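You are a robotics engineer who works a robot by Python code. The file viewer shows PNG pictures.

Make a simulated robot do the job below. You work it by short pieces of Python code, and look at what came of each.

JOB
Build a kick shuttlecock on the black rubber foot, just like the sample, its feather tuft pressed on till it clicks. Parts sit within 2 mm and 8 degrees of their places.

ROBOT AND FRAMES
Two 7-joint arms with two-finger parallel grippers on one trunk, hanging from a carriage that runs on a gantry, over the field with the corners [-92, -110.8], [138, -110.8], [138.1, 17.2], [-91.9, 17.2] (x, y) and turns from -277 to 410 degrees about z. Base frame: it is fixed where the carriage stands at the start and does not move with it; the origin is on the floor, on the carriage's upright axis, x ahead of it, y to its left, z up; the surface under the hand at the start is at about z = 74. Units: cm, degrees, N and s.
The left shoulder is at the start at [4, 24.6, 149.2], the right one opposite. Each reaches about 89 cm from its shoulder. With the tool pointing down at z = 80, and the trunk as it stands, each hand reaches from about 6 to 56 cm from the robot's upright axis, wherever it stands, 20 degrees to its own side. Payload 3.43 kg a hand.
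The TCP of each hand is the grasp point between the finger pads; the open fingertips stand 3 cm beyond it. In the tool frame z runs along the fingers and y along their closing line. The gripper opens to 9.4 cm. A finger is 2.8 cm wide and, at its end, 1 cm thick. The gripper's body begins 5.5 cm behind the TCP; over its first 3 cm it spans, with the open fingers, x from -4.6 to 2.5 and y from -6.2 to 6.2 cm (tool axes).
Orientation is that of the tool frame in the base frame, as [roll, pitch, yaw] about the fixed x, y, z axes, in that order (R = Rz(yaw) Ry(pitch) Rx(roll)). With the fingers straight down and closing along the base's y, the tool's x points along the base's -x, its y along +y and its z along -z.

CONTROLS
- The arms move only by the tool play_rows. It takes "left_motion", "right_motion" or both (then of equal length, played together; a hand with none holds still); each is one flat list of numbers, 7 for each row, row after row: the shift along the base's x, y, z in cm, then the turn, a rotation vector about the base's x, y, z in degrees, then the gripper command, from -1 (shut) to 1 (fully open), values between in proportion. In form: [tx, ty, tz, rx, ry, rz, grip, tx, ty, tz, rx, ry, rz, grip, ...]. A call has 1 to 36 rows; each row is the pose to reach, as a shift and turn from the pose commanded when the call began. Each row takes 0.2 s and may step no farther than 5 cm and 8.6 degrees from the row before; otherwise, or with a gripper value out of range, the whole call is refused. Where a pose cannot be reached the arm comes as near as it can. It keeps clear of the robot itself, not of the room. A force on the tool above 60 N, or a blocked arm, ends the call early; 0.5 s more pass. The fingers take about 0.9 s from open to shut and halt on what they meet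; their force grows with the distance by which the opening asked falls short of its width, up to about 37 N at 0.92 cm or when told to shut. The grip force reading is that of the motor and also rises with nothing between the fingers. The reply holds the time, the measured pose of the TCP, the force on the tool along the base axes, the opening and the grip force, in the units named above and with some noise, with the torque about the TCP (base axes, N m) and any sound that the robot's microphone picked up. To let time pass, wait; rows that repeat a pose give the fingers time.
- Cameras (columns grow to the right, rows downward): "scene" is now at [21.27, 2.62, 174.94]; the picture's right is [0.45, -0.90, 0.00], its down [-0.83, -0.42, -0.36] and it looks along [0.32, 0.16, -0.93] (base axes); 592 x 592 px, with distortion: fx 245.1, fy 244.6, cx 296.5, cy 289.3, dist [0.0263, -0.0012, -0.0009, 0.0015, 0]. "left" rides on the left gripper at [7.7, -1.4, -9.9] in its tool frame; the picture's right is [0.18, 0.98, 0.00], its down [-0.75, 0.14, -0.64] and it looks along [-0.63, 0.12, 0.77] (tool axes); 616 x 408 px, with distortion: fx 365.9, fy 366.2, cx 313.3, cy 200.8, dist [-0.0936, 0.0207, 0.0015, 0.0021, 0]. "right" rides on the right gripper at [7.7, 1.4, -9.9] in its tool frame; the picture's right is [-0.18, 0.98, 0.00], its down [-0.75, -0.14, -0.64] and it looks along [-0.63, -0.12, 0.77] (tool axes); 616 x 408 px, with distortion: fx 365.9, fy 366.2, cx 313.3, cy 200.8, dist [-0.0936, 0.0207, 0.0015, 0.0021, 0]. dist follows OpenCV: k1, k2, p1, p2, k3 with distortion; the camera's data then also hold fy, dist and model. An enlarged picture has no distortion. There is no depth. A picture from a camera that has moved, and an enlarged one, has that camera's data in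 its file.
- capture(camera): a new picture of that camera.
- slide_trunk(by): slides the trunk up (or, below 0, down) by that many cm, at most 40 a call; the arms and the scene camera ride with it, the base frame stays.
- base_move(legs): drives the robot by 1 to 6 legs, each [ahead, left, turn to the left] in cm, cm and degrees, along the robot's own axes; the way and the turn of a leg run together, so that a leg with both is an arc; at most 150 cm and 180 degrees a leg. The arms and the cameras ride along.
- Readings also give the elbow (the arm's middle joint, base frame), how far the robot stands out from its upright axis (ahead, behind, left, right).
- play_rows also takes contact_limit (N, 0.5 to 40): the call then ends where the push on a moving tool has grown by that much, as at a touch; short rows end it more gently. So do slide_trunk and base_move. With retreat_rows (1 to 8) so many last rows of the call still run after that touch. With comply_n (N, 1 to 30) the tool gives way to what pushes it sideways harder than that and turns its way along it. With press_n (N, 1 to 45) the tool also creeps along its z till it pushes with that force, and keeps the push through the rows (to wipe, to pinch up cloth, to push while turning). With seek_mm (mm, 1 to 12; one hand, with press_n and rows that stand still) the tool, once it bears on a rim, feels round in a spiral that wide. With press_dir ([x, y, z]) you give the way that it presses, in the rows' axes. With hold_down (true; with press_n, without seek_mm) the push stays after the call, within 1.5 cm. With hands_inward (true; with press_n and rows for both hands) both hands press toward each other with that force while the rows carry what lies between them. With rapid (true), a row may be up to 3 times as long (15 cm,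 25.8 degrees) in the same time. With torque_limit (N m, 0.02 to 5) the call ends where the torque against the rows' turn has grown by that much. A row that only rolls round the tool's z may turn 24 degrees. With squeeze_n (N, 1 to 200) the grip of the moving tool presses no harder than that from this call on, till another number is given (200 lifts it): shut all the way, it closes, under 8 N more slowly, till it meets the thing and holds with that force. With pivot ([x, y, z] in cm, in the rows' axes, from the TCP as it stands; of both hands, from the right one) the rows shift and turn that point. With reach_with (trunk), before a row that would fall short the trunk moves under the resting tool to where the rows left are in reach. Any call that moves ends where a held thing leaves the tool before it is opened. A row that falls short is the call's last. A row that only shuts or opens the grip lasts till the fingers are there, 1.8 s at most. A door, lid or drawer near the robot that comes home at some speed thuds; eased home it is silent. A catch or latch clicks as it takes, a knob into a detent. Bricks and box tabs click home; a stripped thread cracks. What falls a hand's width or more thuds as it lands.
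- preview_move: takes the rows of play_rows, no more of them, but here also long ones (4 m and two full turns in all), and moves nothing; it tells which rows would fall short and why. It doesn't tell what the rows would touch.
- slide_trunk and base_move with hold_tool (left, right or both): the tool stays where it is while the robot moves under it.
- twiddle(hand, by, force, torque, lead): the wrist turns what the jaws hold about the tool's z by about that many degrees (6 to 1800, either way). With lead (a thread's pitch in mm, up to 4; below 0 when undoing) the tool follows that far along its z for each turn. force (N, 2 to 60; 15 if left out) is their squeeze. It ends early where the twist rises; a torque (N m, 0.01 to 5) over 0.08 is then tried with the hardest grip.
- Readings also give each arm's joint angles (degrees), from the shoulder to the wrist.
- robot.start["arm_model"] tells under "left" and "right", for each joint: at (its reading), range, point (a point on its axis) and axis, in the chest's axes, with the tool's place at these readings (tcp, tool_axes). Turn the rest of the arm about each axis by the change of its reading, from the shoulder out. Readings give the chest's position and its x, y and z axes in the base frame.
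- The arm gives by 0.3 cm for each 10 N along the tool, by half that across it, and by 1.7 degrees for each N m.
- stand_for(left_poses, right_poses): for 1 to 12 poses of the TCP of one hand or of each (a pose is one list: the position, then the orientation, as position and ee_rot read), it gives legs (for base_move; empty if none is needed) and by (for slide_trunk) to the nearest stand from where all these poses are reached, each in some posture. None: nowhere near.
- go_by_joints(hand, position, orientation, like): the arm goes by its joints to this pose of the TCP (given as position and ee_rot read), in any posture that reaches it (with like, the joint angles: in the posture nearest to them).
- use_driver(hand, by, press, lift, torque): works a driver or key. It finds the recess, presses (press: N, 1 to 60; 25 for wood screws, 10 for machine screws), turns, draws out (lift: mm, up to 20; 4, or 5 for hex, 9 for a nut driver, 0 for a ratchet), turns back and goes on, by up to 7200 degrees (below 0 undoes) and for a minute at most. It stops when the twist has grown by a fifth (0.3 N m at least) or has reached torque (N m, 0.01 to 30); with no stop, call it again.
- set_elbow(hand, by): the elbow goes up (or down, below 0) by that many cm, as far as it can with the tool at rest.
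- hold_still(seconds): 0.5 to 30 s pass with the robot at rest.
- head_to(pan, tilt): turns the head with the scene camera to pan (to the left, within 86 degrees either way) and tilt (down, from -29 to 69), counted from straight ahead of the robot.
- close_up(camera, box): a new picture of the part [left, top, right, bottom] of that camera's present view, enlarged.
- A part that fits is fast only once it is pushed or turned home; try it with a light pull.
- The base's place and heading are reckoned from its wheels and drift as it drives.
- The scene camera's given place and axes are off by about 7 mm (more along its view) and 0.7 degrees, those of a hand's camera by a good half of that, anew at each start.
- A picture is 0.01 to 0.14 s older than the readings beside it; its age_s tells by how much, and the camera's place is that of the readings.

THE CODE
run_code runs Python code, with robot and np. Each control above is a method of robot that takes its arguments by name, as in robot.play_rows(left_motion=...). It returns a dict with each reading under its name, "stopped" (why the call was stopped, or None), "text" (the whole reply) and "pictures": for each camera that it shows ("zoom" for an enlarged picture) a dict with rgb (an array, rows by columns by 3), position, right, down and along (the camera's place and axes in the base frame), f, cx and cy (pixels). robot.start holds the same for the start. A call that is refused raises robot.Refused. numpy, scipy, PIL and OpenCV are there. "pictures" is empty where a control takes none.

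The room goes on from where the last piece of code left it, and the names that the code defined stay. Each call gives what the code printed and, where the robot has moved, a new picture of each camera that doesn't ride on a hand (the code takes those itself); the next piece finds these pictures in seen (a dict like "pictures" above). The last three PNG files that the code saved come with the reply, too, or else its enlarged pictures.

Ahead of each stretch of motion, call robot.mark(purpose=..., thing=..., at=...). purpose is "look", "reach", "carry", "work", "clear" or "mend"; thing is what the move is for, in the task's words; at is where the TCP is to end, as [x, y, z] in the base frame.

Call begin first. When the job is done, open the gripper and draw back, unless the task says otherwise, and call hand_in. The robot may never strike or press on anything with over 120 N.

Request:
begin()

```text
The code runs in /workdir/runs/start0.
t: 0.0
left_position: [38.22, 26.39, 99.9]
left_ee_rot: [-180.0, 0.0, 180.0]
left_contact_force: [0.8, 0.0, 0.3]
left_ft_torque: [-0.04, -0.01, 0.01]
left_gripper_width: 9.4
left_finger_force: 0.1
left_joint angles: [-8.4, -0.2, 2.5, 109.2, 0.7, -100.8, -3.2]
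left_elbow: [2.37, 24.62, 115.47]
right_position: [54.89, -14.94, 100.74]
right_ee_rot: [180.0, 0.1, 179.9]
right_contact_force: [0.3, 0.0, 0.8]
right_ft_torque: [0.01, -0.02, -0.01]
right_gripper_width: 9.43
right_finger_force: 0.1
right_joint angles: [21.4, -3.9, -10.4, 74.6, 1.8, -96.3, 9.3]
right_elbow: [19.46, -21.61, 118.84]
trunk travel left (down, up): [-64.5, 13.6]
robot x, y, heading: [0.0, -0.18, -0.1]
stands out: [59.4, 9.4, 32.5, 30.7]
chest position: [-0.02, 0.02, 149.17]
chest axes: [[1.0, 0.0, 0.0], [0.0, 1.0, 0.0], [0.0, 0.0, 1.0]]
head pan, tilt: [26.5, 68.8]
at 0 s; pictures: scene
```

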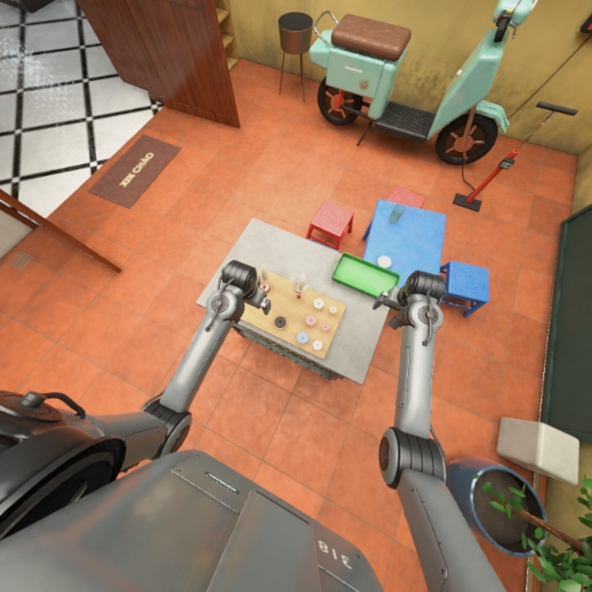

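```python
from PIL import Image
import cv2, json
def save(p,name):
    Image.fromarray(np.asarray(p['rgb']).astype('uint8')).save(name)
print(robot.start.keys())
r=robot.close_up(camera='scene',box=[235,255,355,375]); z=r['pictures']['zoom']; print(z['rgb'].shape,{k:v for k,v in z.items() if k!='rgb'}); save(z,'z0.png'); Z0=z
l=robot.capture(camera='left'); print(l['pictures'].keys()); L0=l['pictures']['left']; save(L0,'l0.png')
r=robot.capture(camera='right'); R0=r['pictures']['right']; save(R0,'r0.png')
print({k:v for k,v in L0.items() if k!='rgb'})
```

```text
dict_keys(['stopped', 'text', 't', 'left_position', 'left_ee_rot', 'left_contact_force', 'left_ft_torque', 'left_gripper_width', 'left_finger_force', 'left_joint angles', 'left_elbow', 'right_position', 'right_ee_rot', 'right_contact_force', 'right_ft_torque', 'right_gripper_width', 'right_finger_force', 'right_joint angles', 'right_elbow', 'trunk travel left (down, up)', 'robot x, y, heading', 'stands out', 'chest position', 'chest axes', 'head pan, tilt', 'pictures', 'arm_model'])
(592, 592, 3) {'position': array([ 21.27,   2.62, 174.94]), 'right': array([ 0.4459, -0.8951,  0.    ]), 'down': array([-0.8343, -0.4156, -0.3624]), 'along': array([ 0.3243,  0.1616, -0.932 ]), 'f': 1209.3, 'cx': 303.6, 'cy': 169.3, 'age_s': 0.041}
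dict_keys(['left'])
{'position': array([ 30.57,  24.81, 109.8 ]), 'right': array([-1.843e-01,  9.829e-01,  3.000e-04]), 'down': array([0.7539, 0.1412, 0.6417]), 'along': array([ 0.6307,  0.1184, -0.767 ]), 'f': 365.9, 'cx': 313.3, 'cy': 200.8, 'fy': 366.2, 'dist': array([-0.0936,  0.0207,  0.0015,  0.0021,  0.    ]), 'model': 'radial', 'age_s': 0.029}
at 0 s; pictures: z0.png, l0.png, r0.png
```

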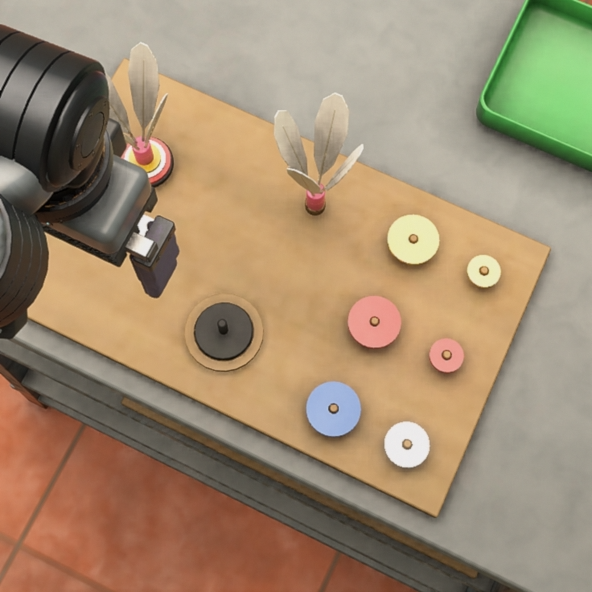

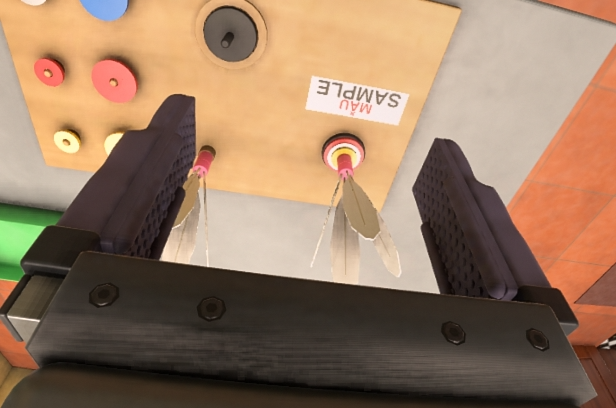

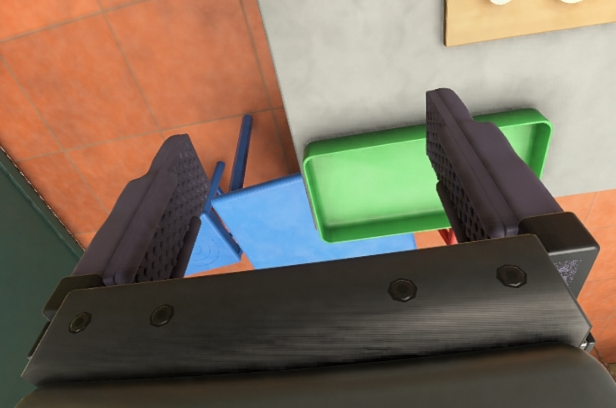

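```python
def cu(cam,box,name):
    z=robot.close_up(camera=cam,box=box)['pictures']['zoom']; save(z,name); return z
ZS=cu('left',[305,120,385,200],'zs.png')
print(ZS['rgb'].shape,{k:v for k,v in ZS.items() if k!='rgb'})
ZF=cu('left',[180,0,280,80],'zf.png')
ZD=cu('left',[10,0,220,190],'zd.png')
```

```text
(411, 616, 3) {'position': array([ 30.57,  24.81, 109.8 ]), 'right': array([-1.843e-01,  9.829e-01,  3.000e-04]), 'down': array([0.7539, 0.1412, 0.6417]), 'along': array([ 0.6307,  0.1184, -0.767 ]), 'f': 1863.2, 'cx': 145.4, 'cy': 414.7, 'age_s': 0.029}
at 0 s; pictures: zs.png, zf.png, zd.png
```

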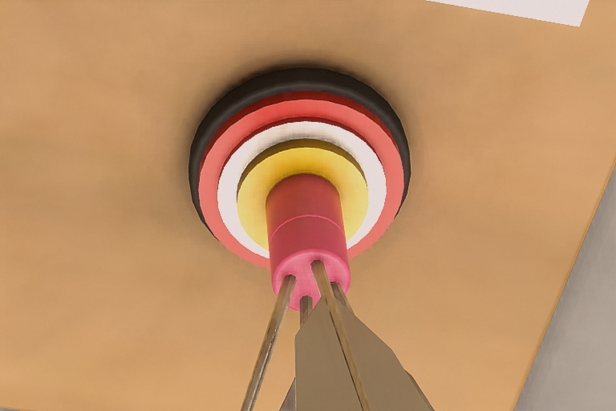

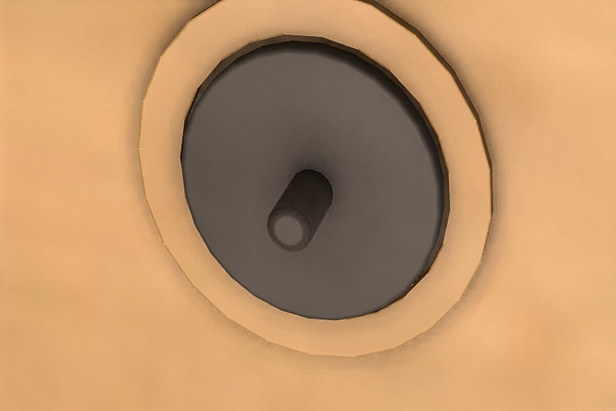

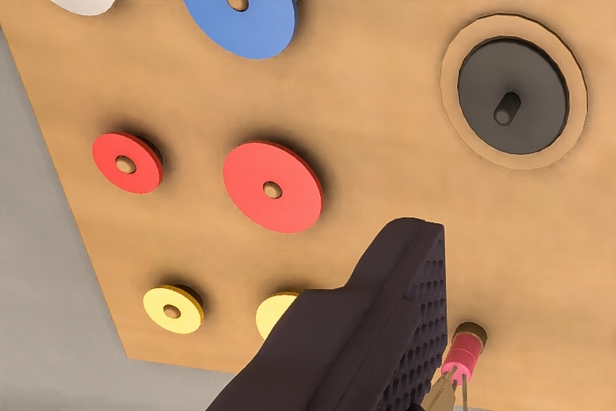

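```python
ZS2=cu('left',[315,128,375,168],'zs2.png')
ZS3=cu('scene',[252,270,282,300],'zs3.png')
ZS4=cu('scene',[285,270,325,310],'zs4.png')
for z in (ZS2,ZS3,ZS4): print({k:v for k,v in z.items() if k!='rgb'})
```

```text
{'position': array([ 30.57,  24.81, 109.8 ]), 'right': array([-1.843e-01,  9.829e-01,  3.000e-04]), 'down': array([0.7539, 0.1412, 0.6417]), 'along': array([ 0.6307,  0.1184, -0.767 ]), 'f': 3713.9, 'cx': -15.5, 'cy': 743.1, 'age_s': 0.029}
{'position': array([ 21.27,   2.62, 174.94]), 'right': array([ 0.4459, -0.8951,  0.    ]), 'down': array([-0.8343, -0.4156, -0.3624]), 'along': array([ 0.3243,  0.1616, -0.932 ]), 'f': 3914.6, 'cx': 766.9, 'cy': 364.8, 'age_s': 0.041}
{'position': array([ 21.27,   2.62, 174.94]), 'right': array([ 0.4459, -0.8951,  0.    ]), 'down': array([-0.8343, -0.4156, -0.3624]), 'along': array([ 0.3243,  0.1616, -0.932 ]), 'f': 3623.2, 'cx': 170.8, 'cy': 285.8, 'age_s': 0.041}
at 0 s; pictures: zs2.png, zs3.png, zs4.png
```

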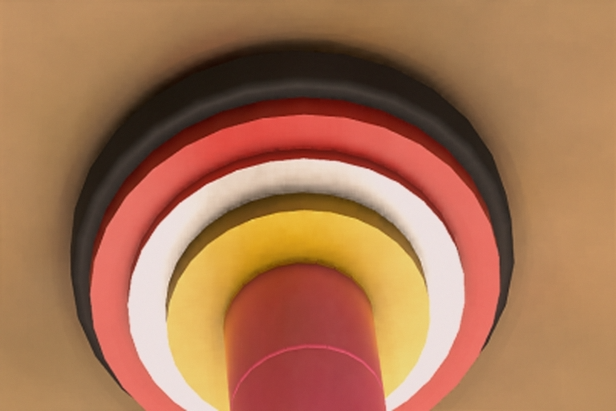

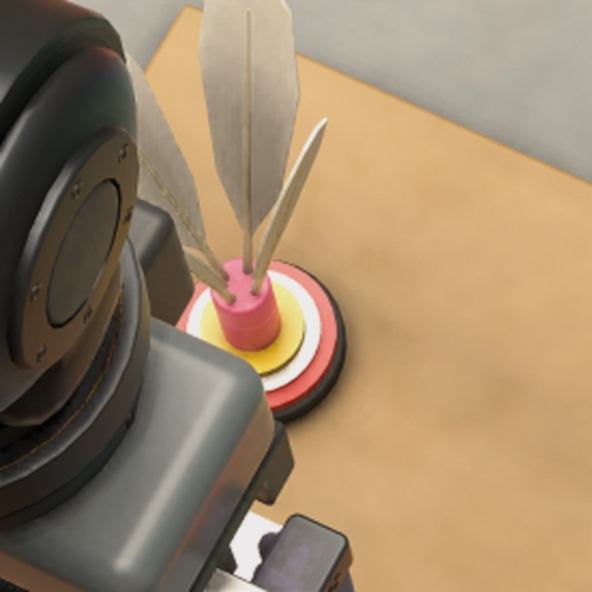

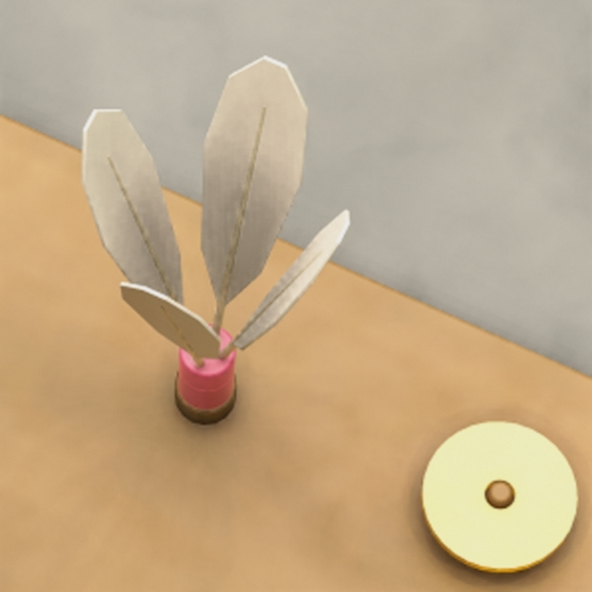

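```python
def ray(p,u,v):
    if 'dist' in p and p.get('dist') is not None:
        K=np.array([[p['f'],0,p['cx']],[0,p.get('fy',p['f']),p['cy']],[0,0,1]])
        x,y=cv2.undistortPoints(np.array([[[u,v]]],float),K,np.array(p['dist'],float))[0,0]
    else:
        x,y=(u-p['cx'])/p['f'],(v-p['cy'])/p['f']
    d=np.array(p['along'])+x*np.array(p['right'])+y*np.array(p['down'])
    return np.array(p['position'],float),d/np.linalg.norm(d)
def onz(p,u,v,z):
    o,d=ray(p,u,v); return o+d*(z-o[2])/d[2]
def tri(*obs):
    A=np.zeros((3,3));b=np.zeros(3);rs=[]
    for p,u,v in obs:
        o,d=ray(p,u,v);M=np.eye(3)-np.outer(d,d);A+=M;b+=M@o;rs.append((o,M))
    X=np.linalg.solve(A,b)
    return X,[round(float(np.linalg.norm(M@(X-o))),3) for o,M in rs]
def proj(p,X):
    X=np.atleast_2d(np.array(X,float))-np.array(p['position'])
    c=np.stack([X@np.array(p['right']),X@np.array(p['down']),X@np.array(p['along'])],1)
    x=c[:,0]/c[:,2];y=c[:,1]/c[:,2]
    if p.get('dist') is not None:
        k1,k2,p1,p2,k3=p['dist'];r2=x*x+y*y;s=1+k1*r2+k2*r2**2+k3*r2**3
        x,y=x*s+2*p1*x*y+p2*(r2+2*x*x),y*s+p1*(r2+2*y*y)+2*p2*x*y
    return np.stack([p['cx']+p['f']*x,p['cy']+p.get('fy',p['f'])*y],1)
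np.set_printoptions(precision=3,suppress=True)
print('foot tip',tri((Z0,222,323),(ZF,289,230)))
print('red big',tri((Z0,374.5,321),(ZD,272,189)))
print('red small',tri((Z0,446.5,355),(ZD,125,164)))
print('yel small',tri((Z0,484,270.5),(ZD,172,311)))
print('corner',tri((Z0,550,249),(ZD,128,357)))
print('tuft top',tri((ZS4,208,353),(ZD,457,372)))
print('sample tuft top',tri((ZS3,243,280),(ZS,311,280)))
im=Image.open('zs2.png').crop((200,30,420,230)).resize((880,800),Image.BICUBIC); im.save('a.png')
Z1=cu('scene',[295,290,345,340],'z1.png')
Z2=cu('scene',[260,305,330,365],'z2.png')
```

```text
foot tip (array([40.039, 19.282, 79.648]), [0.457, 0.457])
red big (array([46.191,  8.455, 77.081]), [0.329, 0.329])
red small (array([46.334,  1.933, 76.79 ]), [0.339, 0.339])
yel small (array([54.208,  2.047, 76.843]), [0.234, 0.234])
corner (array([59.013, -2.288, 75.325]), [0.227, 0.227])
tuft top (array([53.143, 17.417, 79.932]), [0.203, 0.203])
sample tuft top (array([49.569, 31.578, 82.287]), [0.152, 0.152])
at 0 s; pictures: a.png, z1.png, z2.png
```

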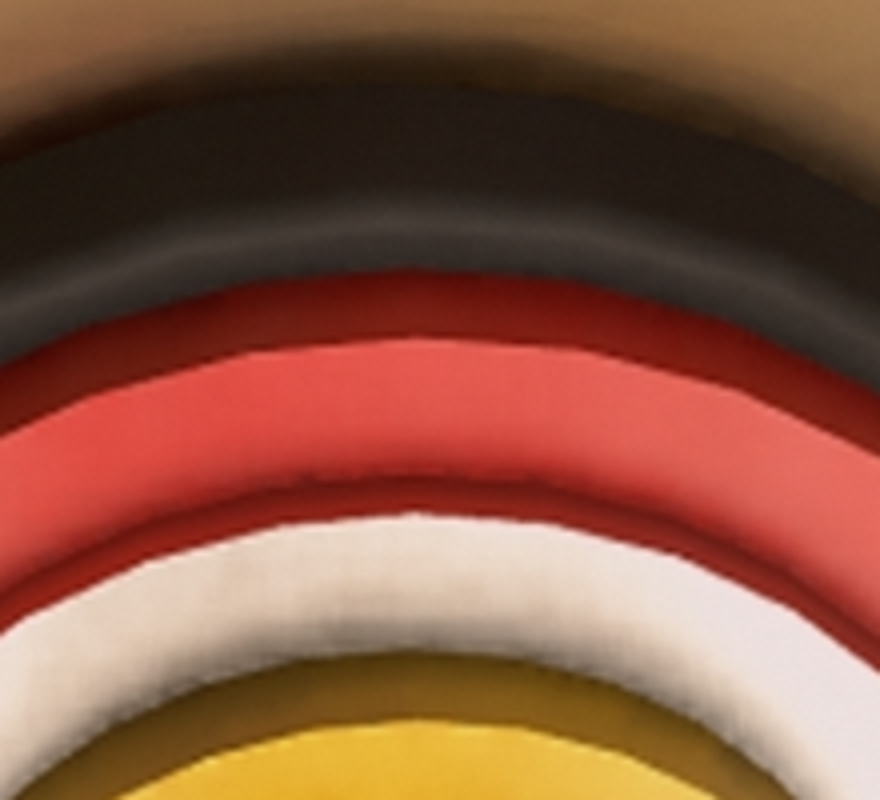

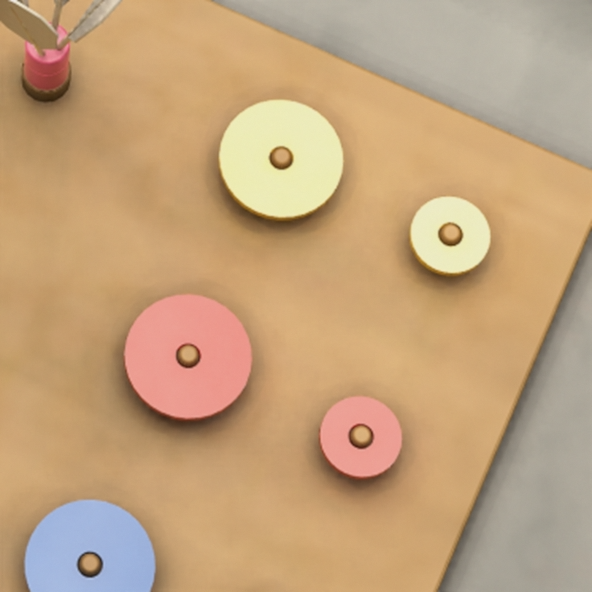

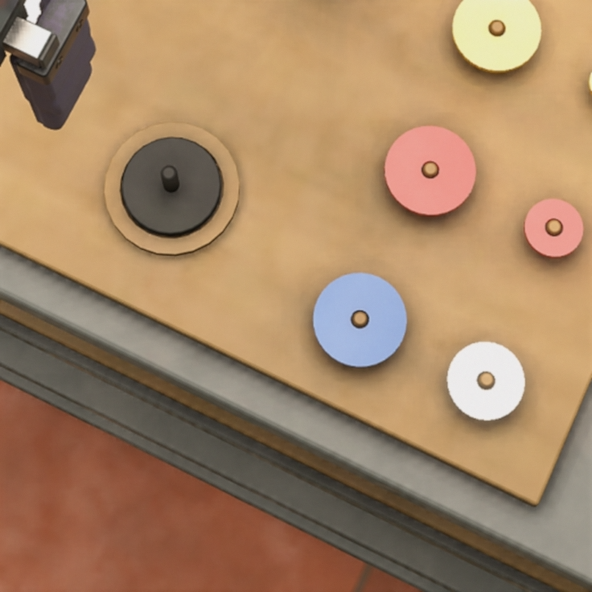

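```python
ZT=cu('left',[290,140,420,300],'zt.png')
ZT2=cu('left',[130,130,250,290],'zt2.png')
ZT3=cu('scene',[245,255,320,305],'zt3.png')
for P in ([46.2,8.5,79],[38,2,79],[54.2,2,79],[40,19,80]):
    print(P,robot.stand_for(left_poses=[P+[180,0,180]]))
print(robot.stand_for(left_poses=[P+[180,0,180] for P in ([46.2,8.5,79],[38,2,79],[54.2,2,79],[40,19,80])]))
print(json.dumps(robot.start['arm_model'],default=lambda o:np.asarray(o).tolist()))
```

```text
[46.2, 8.5, 79] {'stopped': None, 'text': 'legs: []\nby: -20.0', 'legs': [], 'by': -20.0, 'pictures': {}}
[38, 2, 79] {'stopped': None, 'text': 'legs: []\nby: -20.0', 'legs': [], 'by': -20.0, 'pictures': {}}
[54.2, 2, 79] {'stopped': None, 'text': 'legs: []\nby: -40.0', 'legs': [], 'by': -40.0, 'pictures': {}}
[40, 19, 80] {'stopped': None, 'text': 'legs: []\nby: -10.0', 'legs': [], 'by': -10.0, 'pictures': {}}
{'stopped': None, 'text': 'legs: []\nby: -40.0', 'legs': [], 'by': -40.0, 'pictures': {}}
{"left": {"at": [-8.42, -0.23, 2.49, 109.19, 0.7, -100.77, -3.19], "range": [[-66.0, 170.0], [-23.0, 147.0], [-147.0, 147.0], [2.0, 144.0], [-84.0, 84.0], [-115.0, 115.0], [-172.0, 172.0]], "point": [[4.0, 17.32, 0.0], [4.0, 24.62, 0.0], [2.51, 24.58, -10.05], [2.13, 24.62, -33.97], [30.49, 25.85, -31.75], [38.16, 26.28, -30.29], [38.16, 26.28, -35.79]], "axis": [[0.0, -1.0, 0.0], [0.9892, 0.0, -0.1464], [0.1464, 0.0041, 0.9892], [0.0436, -0.999, -0.0023], [-0.1867, -0.0104, 0.9824], [0.0557, -0.9984, 0.0], [0.0, 0.0, 1.0]], "slides": [false, false, false, false, false, false, false], "tcp": [38.16, 26.28, -49.29], "tool_axes": [[-1.0, 0.0, 0.0], [0.0, 1.0, 0.0], [0.0, 0.0, -1.0]]}, "right": {"at": [21.35, -3.9, -10.43, 74.61, 1.8, -96.3, 9.33], "range": [[-66.0, 170.0], [-23.0, 147.0], [-147.0, 147.0], [2.0, 144.0], [-84.0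, 84.0], [-115.0, 115.0], [-172.0, 172.0]], "point": [[4.0, -17.32, 0.0], [4.0, -24.62, 0.0], [7.69, -23.93, -9.44], [19.16, -21.75, -30.32], [47.1, -16.25, -30.33], [54.76, -14.99, -29.47], [54.76, -14.99, -34.97]], "axis": [[0.0, -1.0, 0.0], [-0.9314, 0.0, -0.3641], [0.3632, 0.068, -0.9292], [0.1929, -0.9812, 0.0036], [0.1083, 0.0177, -0.994], [0.1623, -0.9867, 0.0001], [0.0001, -0.0001, -1.0]], "slides": [false, false, false, false, false, false, false], "tcp": [54.77, -15.0, -48.47], "tool_axes": [[-1.0, -0.0001, -0.0001], [-0.0001, 1.0, -0.0001], [0.0001, -0.0001, -1.0]]}}
at 0 s; pictures: scene, zt.png, zt2.png, zt3.png
```

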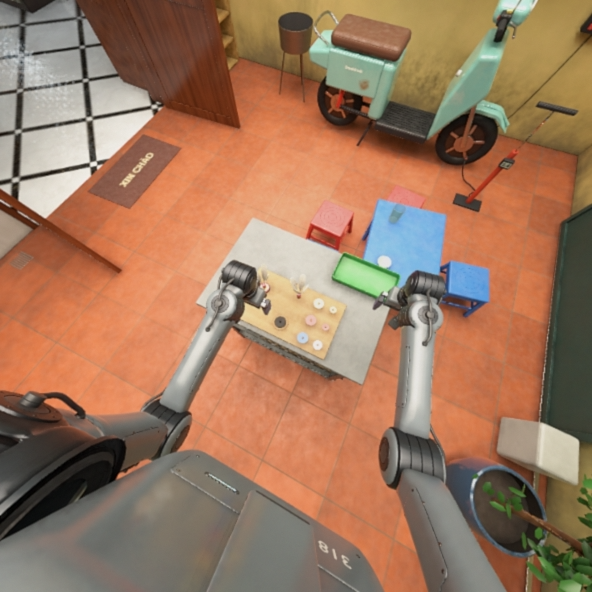

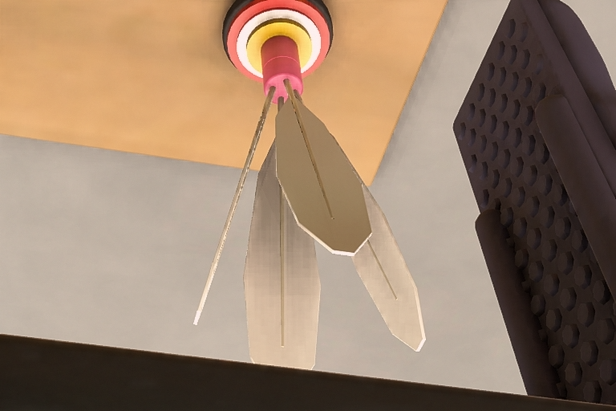

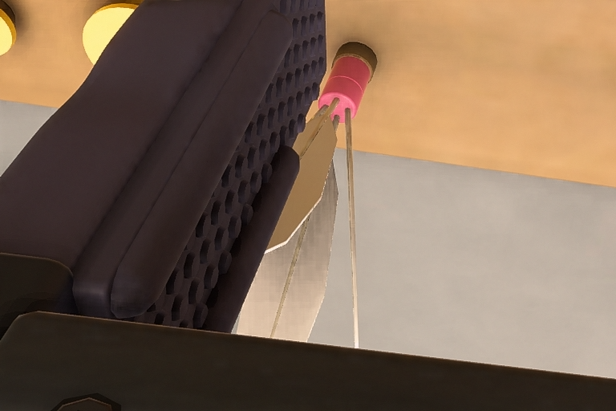

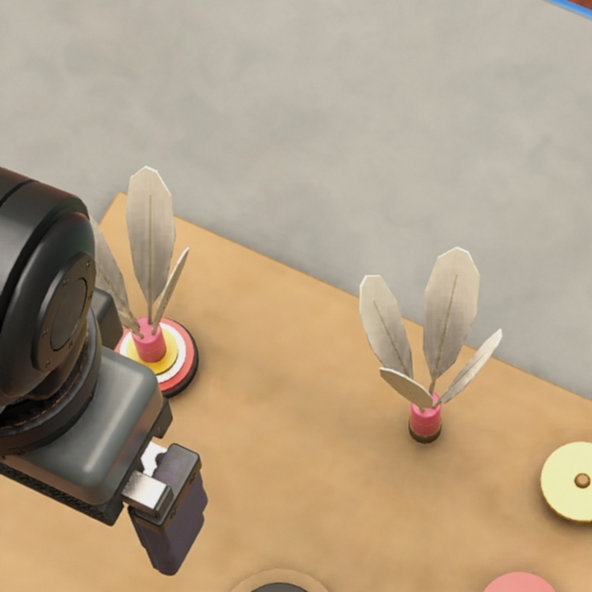

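```python
from scipy.spatial.transform import Rotation as Rot
from scipy.optimize import least_squares
print('sample feather tip',tri((ZT3,187,248),(ZT,196,323)))
print('tuft near feather tip',tri((ZT3,381,370),(ZT2,275,248)))
print('board far-left corner',tri((ZT3,120,192),(ZT,372,186)))
for uv in [(371,277),(461,249),(500,330),(381,370)]: print([onz(ZT3,*uv,z) for z in (88,90,92)])
AM=robot.start['arm_model']
def fk(h,q):
    m=AM[h];R=np.eye(3);t=np.zeros(3);el=None
    for i in range(7):
        a=np.array(m['axis'][i]);p=np.array(m['point'][i])
        if i==3: el=R@p+t
        Ri=Rot.from_rotvec(a/np.linalg.norm(a)*np.radians(q[i]-m['at'][i])).as_matrix()
        t=R@(p-Ri@p)+t;R=R@Ri
    return R@np.array(m['tcp'])+t,R@np.array(m['tool_axes']).T,el
def ik(h,P,Rd,chest):
    m=AM[h];lo,hi=np.array(m['range']).T
    def f(q):
        p,R,_=fk(h,q);return np.r_[(p+chest-P),30*Rot.from_matrix(R@Rd.T).as_rotvec(),0.002*(q-np.array(m['at']))]
    s=least_squares(f,np.array(m['at']),bounds=(lo,hi));return s.x,np.linalg.norm(s.fun[:6]),fk(h,s.x)[2]+chest
Rdown=np.diag([-1.,1,-1])
def Rtool(yaw,tilt=0):
    return Rot.from_euler('z',yaw,degrees=True).as_matrix()@Rot.from_euler('y',-tilt,degrees=True).as_matrix()@Rdown
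print(Rtool(0,60))
for dz in (-15,-20,-25,-30):
    ch=np.array([0,0,149.17+dz]);print(dz)
    for P in ([46.2,8.5,79],[38,2,79],[54.2,2,79],[40,19,80]):
        q,e,el=ik('left',np.array(P),Rdown,ch);print(' L',P,q.round(0),round(e,2),el.round(0))
```

```text
sample feather tip (array([50.69 , 28.592, 92.782]), [0.155, 0.155])
tuft near feather tip (array([49.974, 18.333, 91.154]), [0.159, 0.159])
board far-left corner (array([57.562, 38.327, 77.452]), [0.308, 0.308])
[array([55.097, 21.433, 88.   ]), array([54.318, 21.001, 90.   ]), array([53.54 , 20.568, 92.   ])]
[array([58.426, 18.139, 88.   ]), array([57.571, 17.782, 90.   ]), array([56.717, 17.425, 92.   ])]
[array([55.38 , 14.554, 88.   ]), array([54.595, 14.28 , 90.   ]), array([53.81 , 14.005, 92.   ])]
[array([50.942, 18.789, 88.   ]), array([50.259, 18.417, 90.   ]), array([49.577, 18.045, 92.   ])]
[[-0.5    0.     0.866]
 [ 0.     1.     0.   ]
 [-0.866  0.    -0.5  ]]
-15
 L [46.2, 8.5, 79] [ 10.  -4. -22.  79.   9. -90.  13.] 0.0 [ 12.  21. 101.]
 L [38, 2, 79] [  2.  -2. -36.  88.  13. -91.  24.] 0.0 [  8.  22. 100.]
 L [54.2, 2, 79] [ 28. -14. -21.  51.  10. -81.  15.] 0.0 [ 22.  16. 107.]
 L [40, 19, 80] [ -5.   1. -10.  98.   4. -93.   6.] 0.0 [  4.  25. 100.]
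-20
 L [46.2, 8.5, 79] [ 10.  -3. -22.  87.   7. -98.  16.] 0.0 [12. 22. 96.]
 L [38, 2, 79] [  3.  -1. -36.  96.   8. -99.  28.] 0.0 [ 8. 22. 95.]
 L [54.2, 2, 79] [ 26. -12. -23.  62.  10. -90.  16.] 0.0 [ 21.  16. 101.]
 L [40, 19, 80] [  -4.    1.  -10.  106.    2. -101.    7.] 0.0 [ 4. 25. 95.]
-25
 L [46.2, 8.5, 79] [  11.   -3.  -22.   94.    4. -105.   18.] 0.0 [13. 22. 92.]
 L [38, 2, 79] [   4.   -1.  -35.  103.    4. -107.   31.] 0.0 [ 9. 22. 91.]
 L [54.2, 2, 79] [ 26. -11. -24.  70.   8. -98.  18.] 0.0 [21. 17. 96.]
 L [40, 19, 80] [  -3.    1.   -9.  112.    1. -109.    8.] 0.0 [ 5. 25. 90.]
-30
 L [46.2, 8.5, 79] [  12.   -4.  -21.  100.    2. -113.   20.] 0.0 [14. 21. 87.]
 L [38, 2, 79] [   5.   -3.  -34.  109.    1. -115.   33.] 0.0 [10. 21. 86.]
 L [54.2, 2, 79] [  28.  -11.  -23.   76.    6. -106.   20.] 0.0 [22. 17. 91.]
 L [40, 19, 80] [  -1.    0.   -9.  118.   -0. -115.    9.] 0.89 [ 6. 24. 85.]
at 0 s; pictures: none, as the robot has not moved
```

```python
from scipy.spatial.transform import Slerp
ST={'r':robot.start}
GR={'left':1.0,'right':1.0}
def pose(h,r=None):
    r=r or ST['r']
    return np.array(r[h+'_position'],float),Rot.from_euler('xyz',r[h+'_ee_rot'],degrees=True).as_matrix()
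def g_of(w): return float(np.clip(w/9.4*2-1,-1,1))
def show(r,hs=('left','right')):
    print('t',r['t'],'stopped:',r['stopped'])
    for h in hs: print(h,r[h+'_position'],r[h+'_ee_rot'],'F',r[h+'_contact_force'],'T',r[h+'_ft_torque'],'w',r[h+'_gripper_width'],'gf',r[h+'_finger_force'])
    for l in r['text'].split('\n'):
        if not l.startswith(('left_','right_','t:','trunk travel','robot x','stands','chest','head pan')): print('  >',l)
def mkrows(h,pts,R1=None,grip=None,n=None,v=3.0,w=6.0,rot_span=(0,1),grip_span=(0,1),ease=True):
    """smooth path from the present pose through pts (corners rounded)"""
    p0,R0=pose(h);P=np.array([p0]+[np.array(p,float) for p in pts])
    for _ in range(3):
        if len(P)>2:
            Q=[P[0]]
            for i in range(1,len(P)-1):
                a,b=P[i-1]-P[i],P[i+1]-P[i];la,lb=np.linalg.norm(a),np.linalg.norm(b)
                Q+=[P[i]+a/la*min(la*.25,1.5),P[i]+b/lb*min(lb*.25,1.5)]
            P=np.array(Q+[P[-1]])
    s=np.r_[0,np.cumsum(np.linalg.norm(np.diff(P,axis=0),axis=1))]
    rv=np.zeros(3) if R1 is None else Rot.from_matrix(R1@R0.T).as_rotvec(degrees=True)
    if n is None: n=int(np.ceil(max(s[-1]/v,np.linalg.norm(rv)/w/(rot_span[1]-rot_span[0]),2)*1.25))
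    g0=GR[h];g1=g0 if grip is None else grip;rows=[]
    for i in range(1,n+1):
        t=i/n;e=0.4*t+0.6*(3*t*t-2*t**3) if ease else t
        p=np.array([np.interp(e*s[-1],s,P[:,k]) for k in range(3)])
        er=np.clip((e-rot_span[0])/(rot_span[1]-rot_span[0]),0,1);eg=np.clip((t-grip_span[0])/(grip_span[1]-grip_span[0]),0,1)
        rows.append(list(p-p0)+list(rv*er)+[g0+(g1-g0)*eg])
    return np.array(rows)
def play(h,rows,quiet=False,**kw):
    rows=np.array(rows,float)
    r=robot.play_rows(**{h+'_motion':[float(x) for x in rows.ravel()]},**kw);ST['r']=r;GR[h]=float(rows[-1,6])
    if not quiet: show(r,(h,))
    return r
def cap(cam,name=None):
    r=robot.capture(camera=cam);p=r['pictures'][cam]
    if name: save(p,name)
    return p
Rw=Rtool(45)
robot.mark(purpose='reach',thing='large red disc',at=[46.2,8.5,79.6])
r=play('left',mkrows('left',[[46.2,8.5,99.9]],Rw,g_of(6.2)))
L1=cap('left','l1.png'); print({k:v for k,v in L1.items() if k!='rgb'})
print(robot.capture(camera='left').keys())
```

```text
t 2.5 stopped: None
left [46.35, 8.44, 99.89] [179.9, -0.1, -134.9] F [1.0, -0.5, 0.5] T [0.04, -0.03, 0.0] w 6.22 gf 0.0
  > left joints allow a turn about the tool's z of: [180.0, -160.0]
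{'position': array([ 42.04,   1.82, 109.77]), 'right': array([-0.826,  0.564,  0.002]), 'down': array([0.434, 0.633, 0.641]), 'along': array([ 0.36 ,  0.531, -0.767]), 'f': 365.9, 'cx': 313.3, 'cy': 200.8, 'fy': 366.2, 'dist': array([-0.094,  0.021,  0.002,  0.002,  0.   ]), 'model': 'radial', 'age_s': 0.03}
dict_keys(['stopped', 'text', 'taken', 'pictures'])
at 2 s; pictures: scene, l1.png
```

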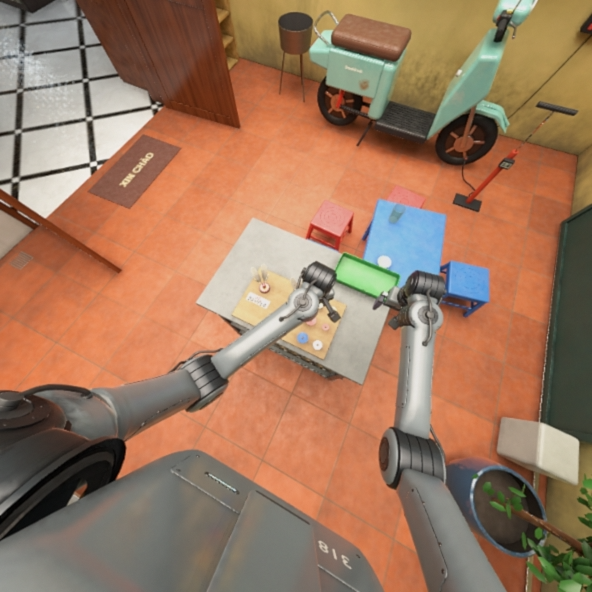

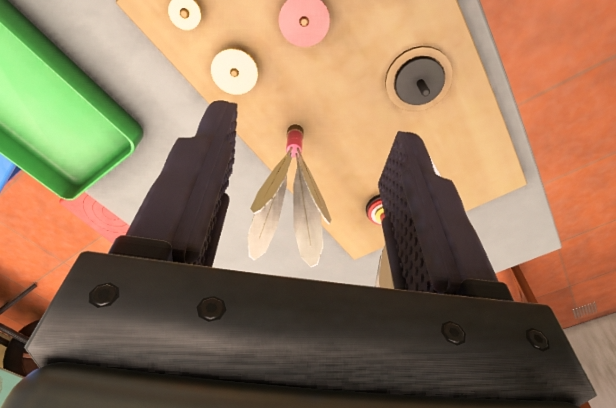

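```python
A1=cu('left',[255,0,355,66],'a1.png')
A2=cu('left',[370,40,480,114],'a2.png')
A3=cu('left',[150,0,300,100],'a3.png')
```

```text
at 2 s; pictures: a1.png, a2.png, a3.png
```

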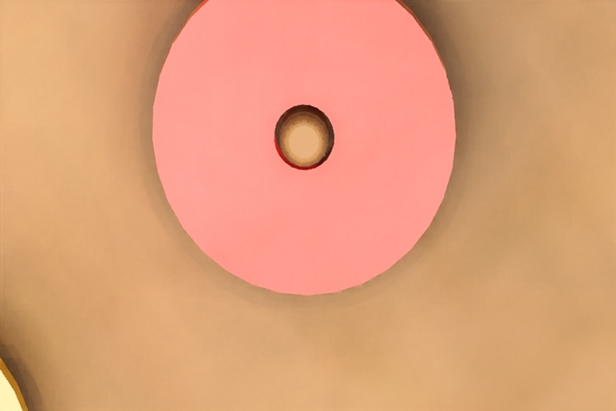

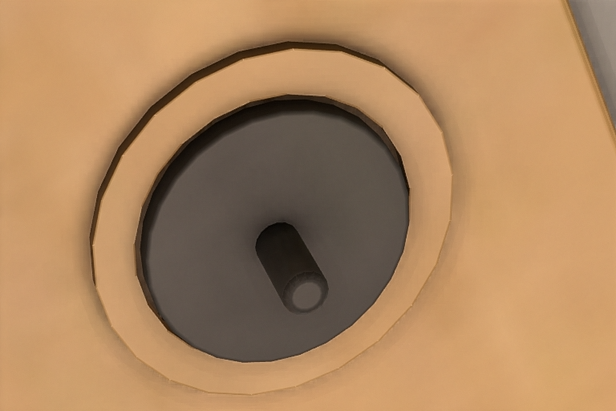

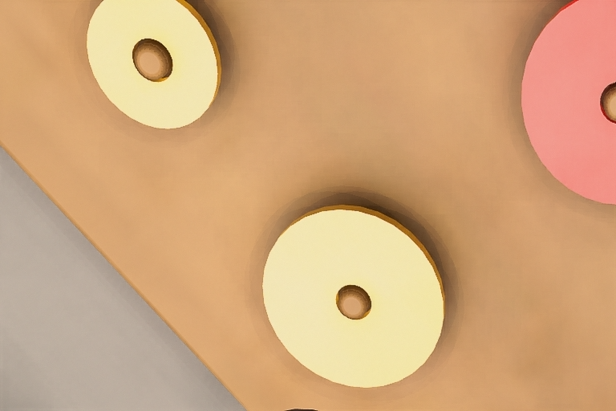

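```python
A4=cu('left',[255,115,335,168],'a4.png')
A5=cu('left',[180,120,420,280],'a5.png')
A6=cu('scene',[243,262,288,312],'a6.png')
```

```text
at 2 s; pictures: a4.png, a5.png, a6.png
```

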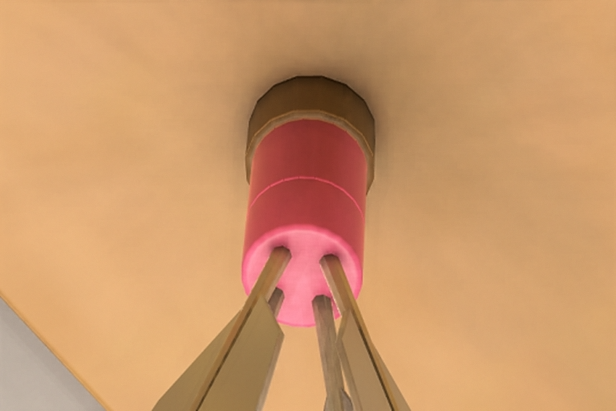

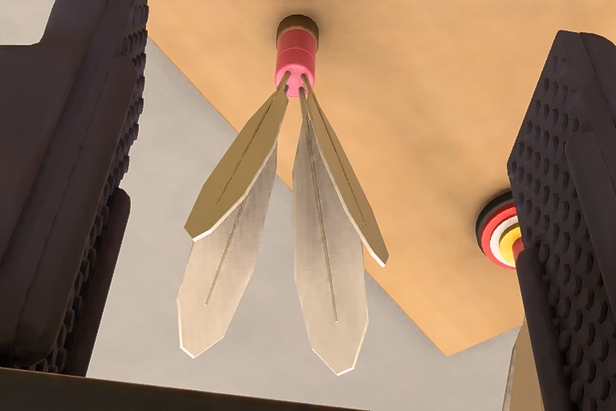

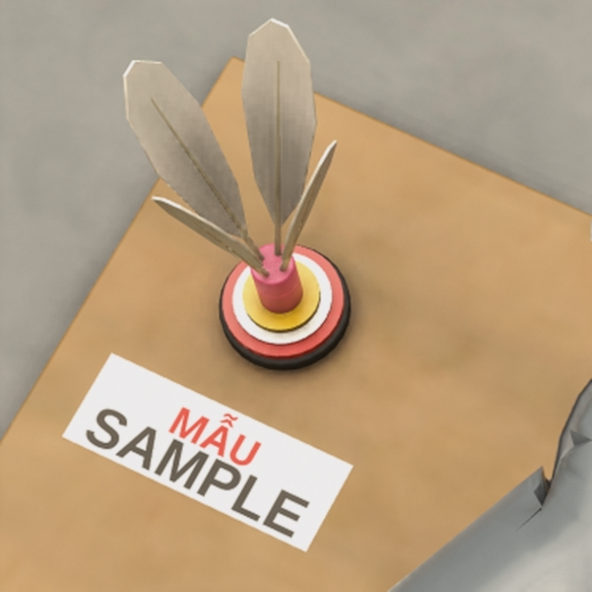

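```python
OBS=[]  # (point, cam, view, pic, u, v, sigma_px)
def add(cam,view,pic,sig=1.5,**pts):
    for k,(u,v) in pts.items(): OBS.append((k,cam,view,pic,u,v,sig))
add('left','L0',ZF,foot=(289,230))
add('left','L0',ZD,red=(272,189.5),yel=(172,311.5),sred=(125,164.5),cFR=(128,357))
add('left','L0',ZT2,3,tuft=(337,105))
add('left','L0',ZT,2,cFL=(372,186))
add('left','L0',ZS,3,samp=(311,280))
add('left','L0',L0,1,cNL=(460.5,8.5))
add('left','L1',A1,red=(304,140))
add('left','L1',A2,foot=(306,293))
add('left','L1',A3,yel=(152,61),byel=(353,303))
add('left','L1',A4,2,tuft=(302,277))
add('left','L1',A5,2,cFL=(448,355))
add('left','L1',L1,1,cNL=(526.5,184))
add('scene','S0',Z1,red=(188,355),yel=(450,234),byel=(281,157),sred=(361,435))
add('scene','S0',Z2,foot=(169,172),cNR=(538,503),white=(486,380),blue=(360,319))
add('scene','S0',Z0,cFR=(550,249))
add('scene','S0',ZS4,3,tuft=(208,353))
add('scene','S0',A6,2.5,cFL=(234,57),samp=(274,262))
CAL={}
def corr(p,cam,view=None,cal=None):
    cal=cal or CAL
    M=np.stack([p['right'],p['down'],p['along']],1).astype(float)
    U,_,Vt=np.linalg.svd(M);M=U@Vt
    d=cal.get(cam,np.zeros(6))+cal.get(view,np.zeros(6))
    q=dict(p);q['position']=np.array(p['position'])+M@d[:3]
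    M=M@Rot.from_rotvec(np.radians(d[3:])).as_matrix()
    q['right'],q['down'],q['along']=M.T;return q
PT={}
def bundle(extra=None,verbose=True):
    global CAL
    names=sorted({o[0] for o in OBS});cams=sorted({o[1] for o in OBS});views=sorted({o[2] for o in OBS})
    x0=[]
    for n in names:
        o=[o for o in OBS if o[0]==n][0];x0+=list(PT.get(n,onz(o[3],o[4],o[5],77)))
    x0=np.r_[x0,np.zeros(6*(len(cams)+len(views)))]
    def unpack(x):
        P={n:x[3*i:3*i+3] for i,n in enumerate(names)};k=3*len(names)
        C={n:x[k+6*i:k+6*i+6] for i,n in enumerate(cams+views)};return P,C
    def f(x):
        P,C=unpack(x);r=[];cache={}
        for n,cam,view,p,u,v,s in OBS:
            if id(p) not in cache: cache[id(p)]=corr(p,cam,view,C)
            r+=list((proj(cache[id(p)],P[n])[0]-[u,v])/s)
        for c in cams: r+=list(C[c]/(np.array([.5,.5,.9,.5,.5,.5]) if c=='scene' else np.array([.3,.3,.4,.3,.3,.3])))
        for v in views: r+=list(C[v]/np.array([.03,.03,.03,.05,.05,.05]))
        for n in names: r.append((P[n][2]-77)/20)
        for a in ('cFL','cNL','cNR'): r.append((P[a][2]-P['cFR'][2])/0.03)
        for a in ('yel','byel','sred','blue'): r.append((P[a][2]-P['red'][2])/0.03)
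        r.append((P['white'][2]-P['red'][2])/0.15)
        if extra: r+=list(extra(P))
        return np.array(r)
    s=least_squares(f,x0);P,C=unpack(s.x);CAL=C;PT.update(P)
    sd=np.sqrt(np.diag(np.linalg.inv(s.jac.T@s.jac)))
    if verbose:
        print('cost',2*s.cost,'n',len(s.fun)-len(s.x))
        for i,n in enumerate(names): print(n,P[n],sd[3*i:3*i+3])
        for c in cams: print(c,C[c])
        print([(o[0],o[2],s.fun[2*i:2*i+2].round(1)) for i,o in enumerate(OBS) if np.abs(s.fun[2*i:2*i+2]).max()>1.5])
bundle()
```

```text
cost 10.286908579707235 n 38
blue [39.108  7.879 76.053] [0.227 0.211 0.471]
byel [55.276  7.964 76.052] [0.132 0.178 0.47 ]
cFL [60.136 39.234 74.36 ] [0.155 0.172 0.527]
cFR [60.25  -3.087 74.362] [0.207 0.29  0.526]
cNL [35.082 39.09  74.362] [0.253 0.225 0.526]
cNR [35.3   -3.215 74.362] [0.269 0.292 0.527]
foot [41.14  19.024 77.816] [0.193 0.137 0.442]
red [47.209  7.963 76.053] [0.166 0.184 0.47 ]
samp [51.778 32.198 79.115] [0.244 0.146 0.571]
sred [47.237  1.363 76.053] [0.183 0.234 0.47 ]
tuft [54.726 17.025 78.418] [0.127 0.137 0.477]
white [39.122  1.323 76.053] [0.237 0.25  0.493]
yel [55.287  1.407 76.049] [0.147 0.222 0.471]
left [-0.051 -0.071 -0.078 -0.226  0.03  -0.124]
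scene [ 0.131 -0.216  0.127  0.305  0.473  0.391]
[]
at 2 s; pictures: none, as the robot has not moved
```

```python
print('tray corner',onz(Z0,480,110,77),onz(Z0,592,165,77))
robot.mark(purpose='reach',thing='large red disc',at=[47.2,8.0,78.6])
r=robot.slide_trunk(by=-15);ST['r']=r;show(r)
L2=cap('left','l2.png');print({k:v for k,v in L2.items() if k!='rgb'})
print(proj(corr(L2,'left'),[PT['red'],PT['foot'],PT['tuft'],PT['byel']]))
```

```text
tray corner [67.363  8.128 77.   ] [66.899 -2.683 77.   ]
t 4.9 stopped: None
left [46.21, 8.38, 85.01] [180.0, -0.1, -135.0] F [1.3, -0.6, -0.7] T [-0.01, 0.03, 0.02] w 6.22 gf 0.1
right [54.74, -14.95, 85.69] [180.0, 0.1, 179.9] F [0.5, 0.3, -0.3] T [-0.02, 0.0, -0.01] w 9.43 gf 0.1
{'position': array([41.91,  1.88, 94.78]), 'right': array([-0.824,  0.566,  0.002]), 'down': array([0.436, 0.632, 0.641]), 'along': array([ 0.361,  0.529, -0.768]), 'f': 365.9, 'cx': 313.3, 'cy': 200.8, 'fy': 366.2, 'dist': array([-0.094,  0.021,  0.002,  0.002,  0.   ]), 'model': 'radial', 'age_s': 0.031}
[[296.487  92.27 ]
 [483.222 194.885]
 [284.569 267.688]
 [191.879 162.847]]
at 5 s; pictures: scene, l2.png
```

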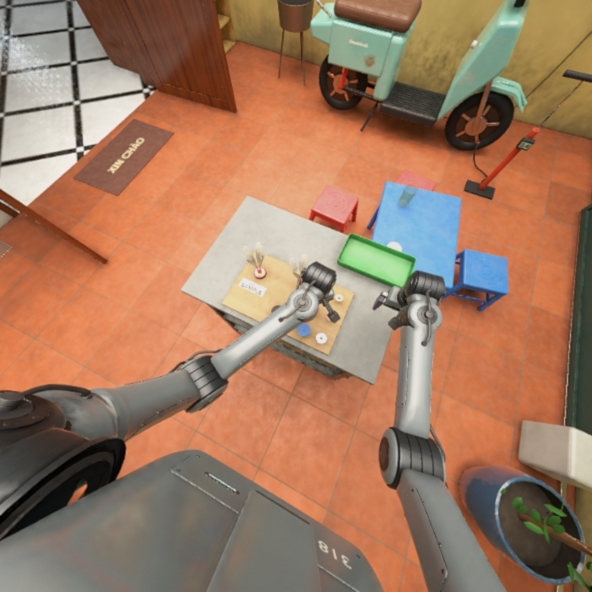

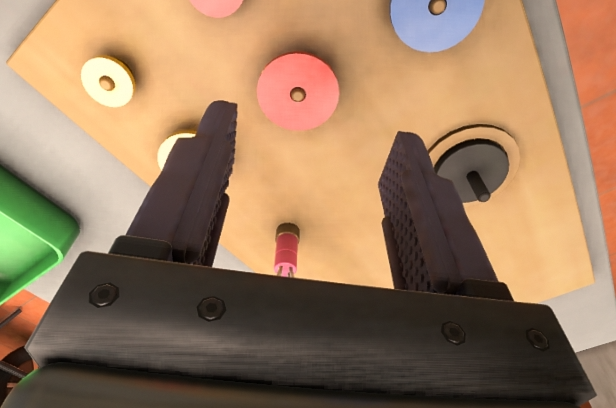

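```python
B1=cu('left',[230,45,370,138],'b1.png')
B2=cu('left',[410,115,550,208],'b2.png')
B3=cu('left',[0,25,150,125],'b3.png')
```

```text
at 5 s; pictures: b1.png, b2.png, b3.png
```

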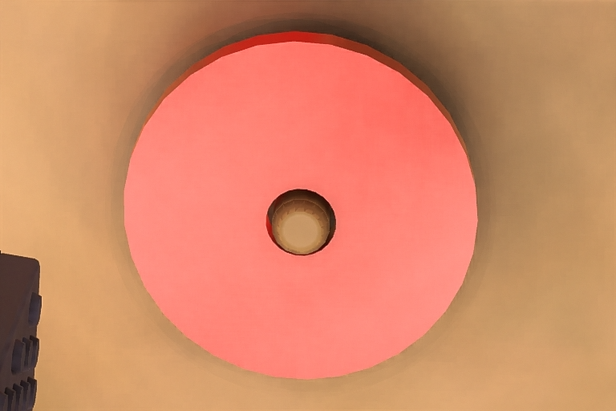

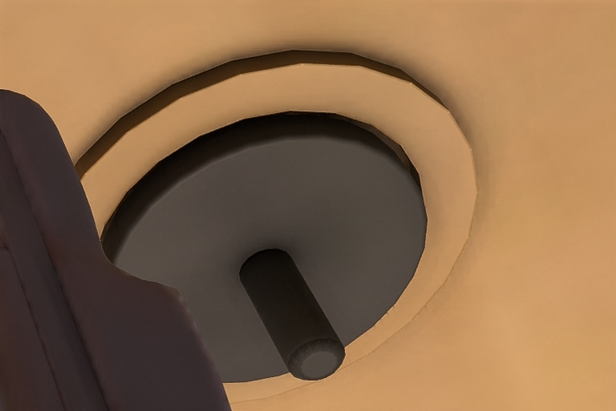

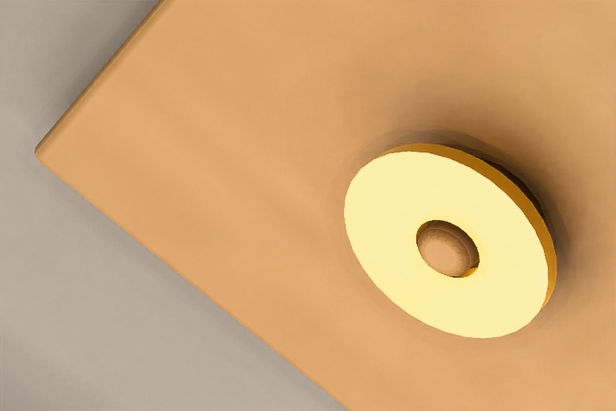

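```python
B4=cu('left',[240,215,335,278],'b4.png')
B5=cu('left',[380,0,490,73],'b5.png')
B6=cu('left',[170,70,460,263],'b6.png')
```

```text
at 5 s; pictures: b4.png, b5.png, b6.png
```

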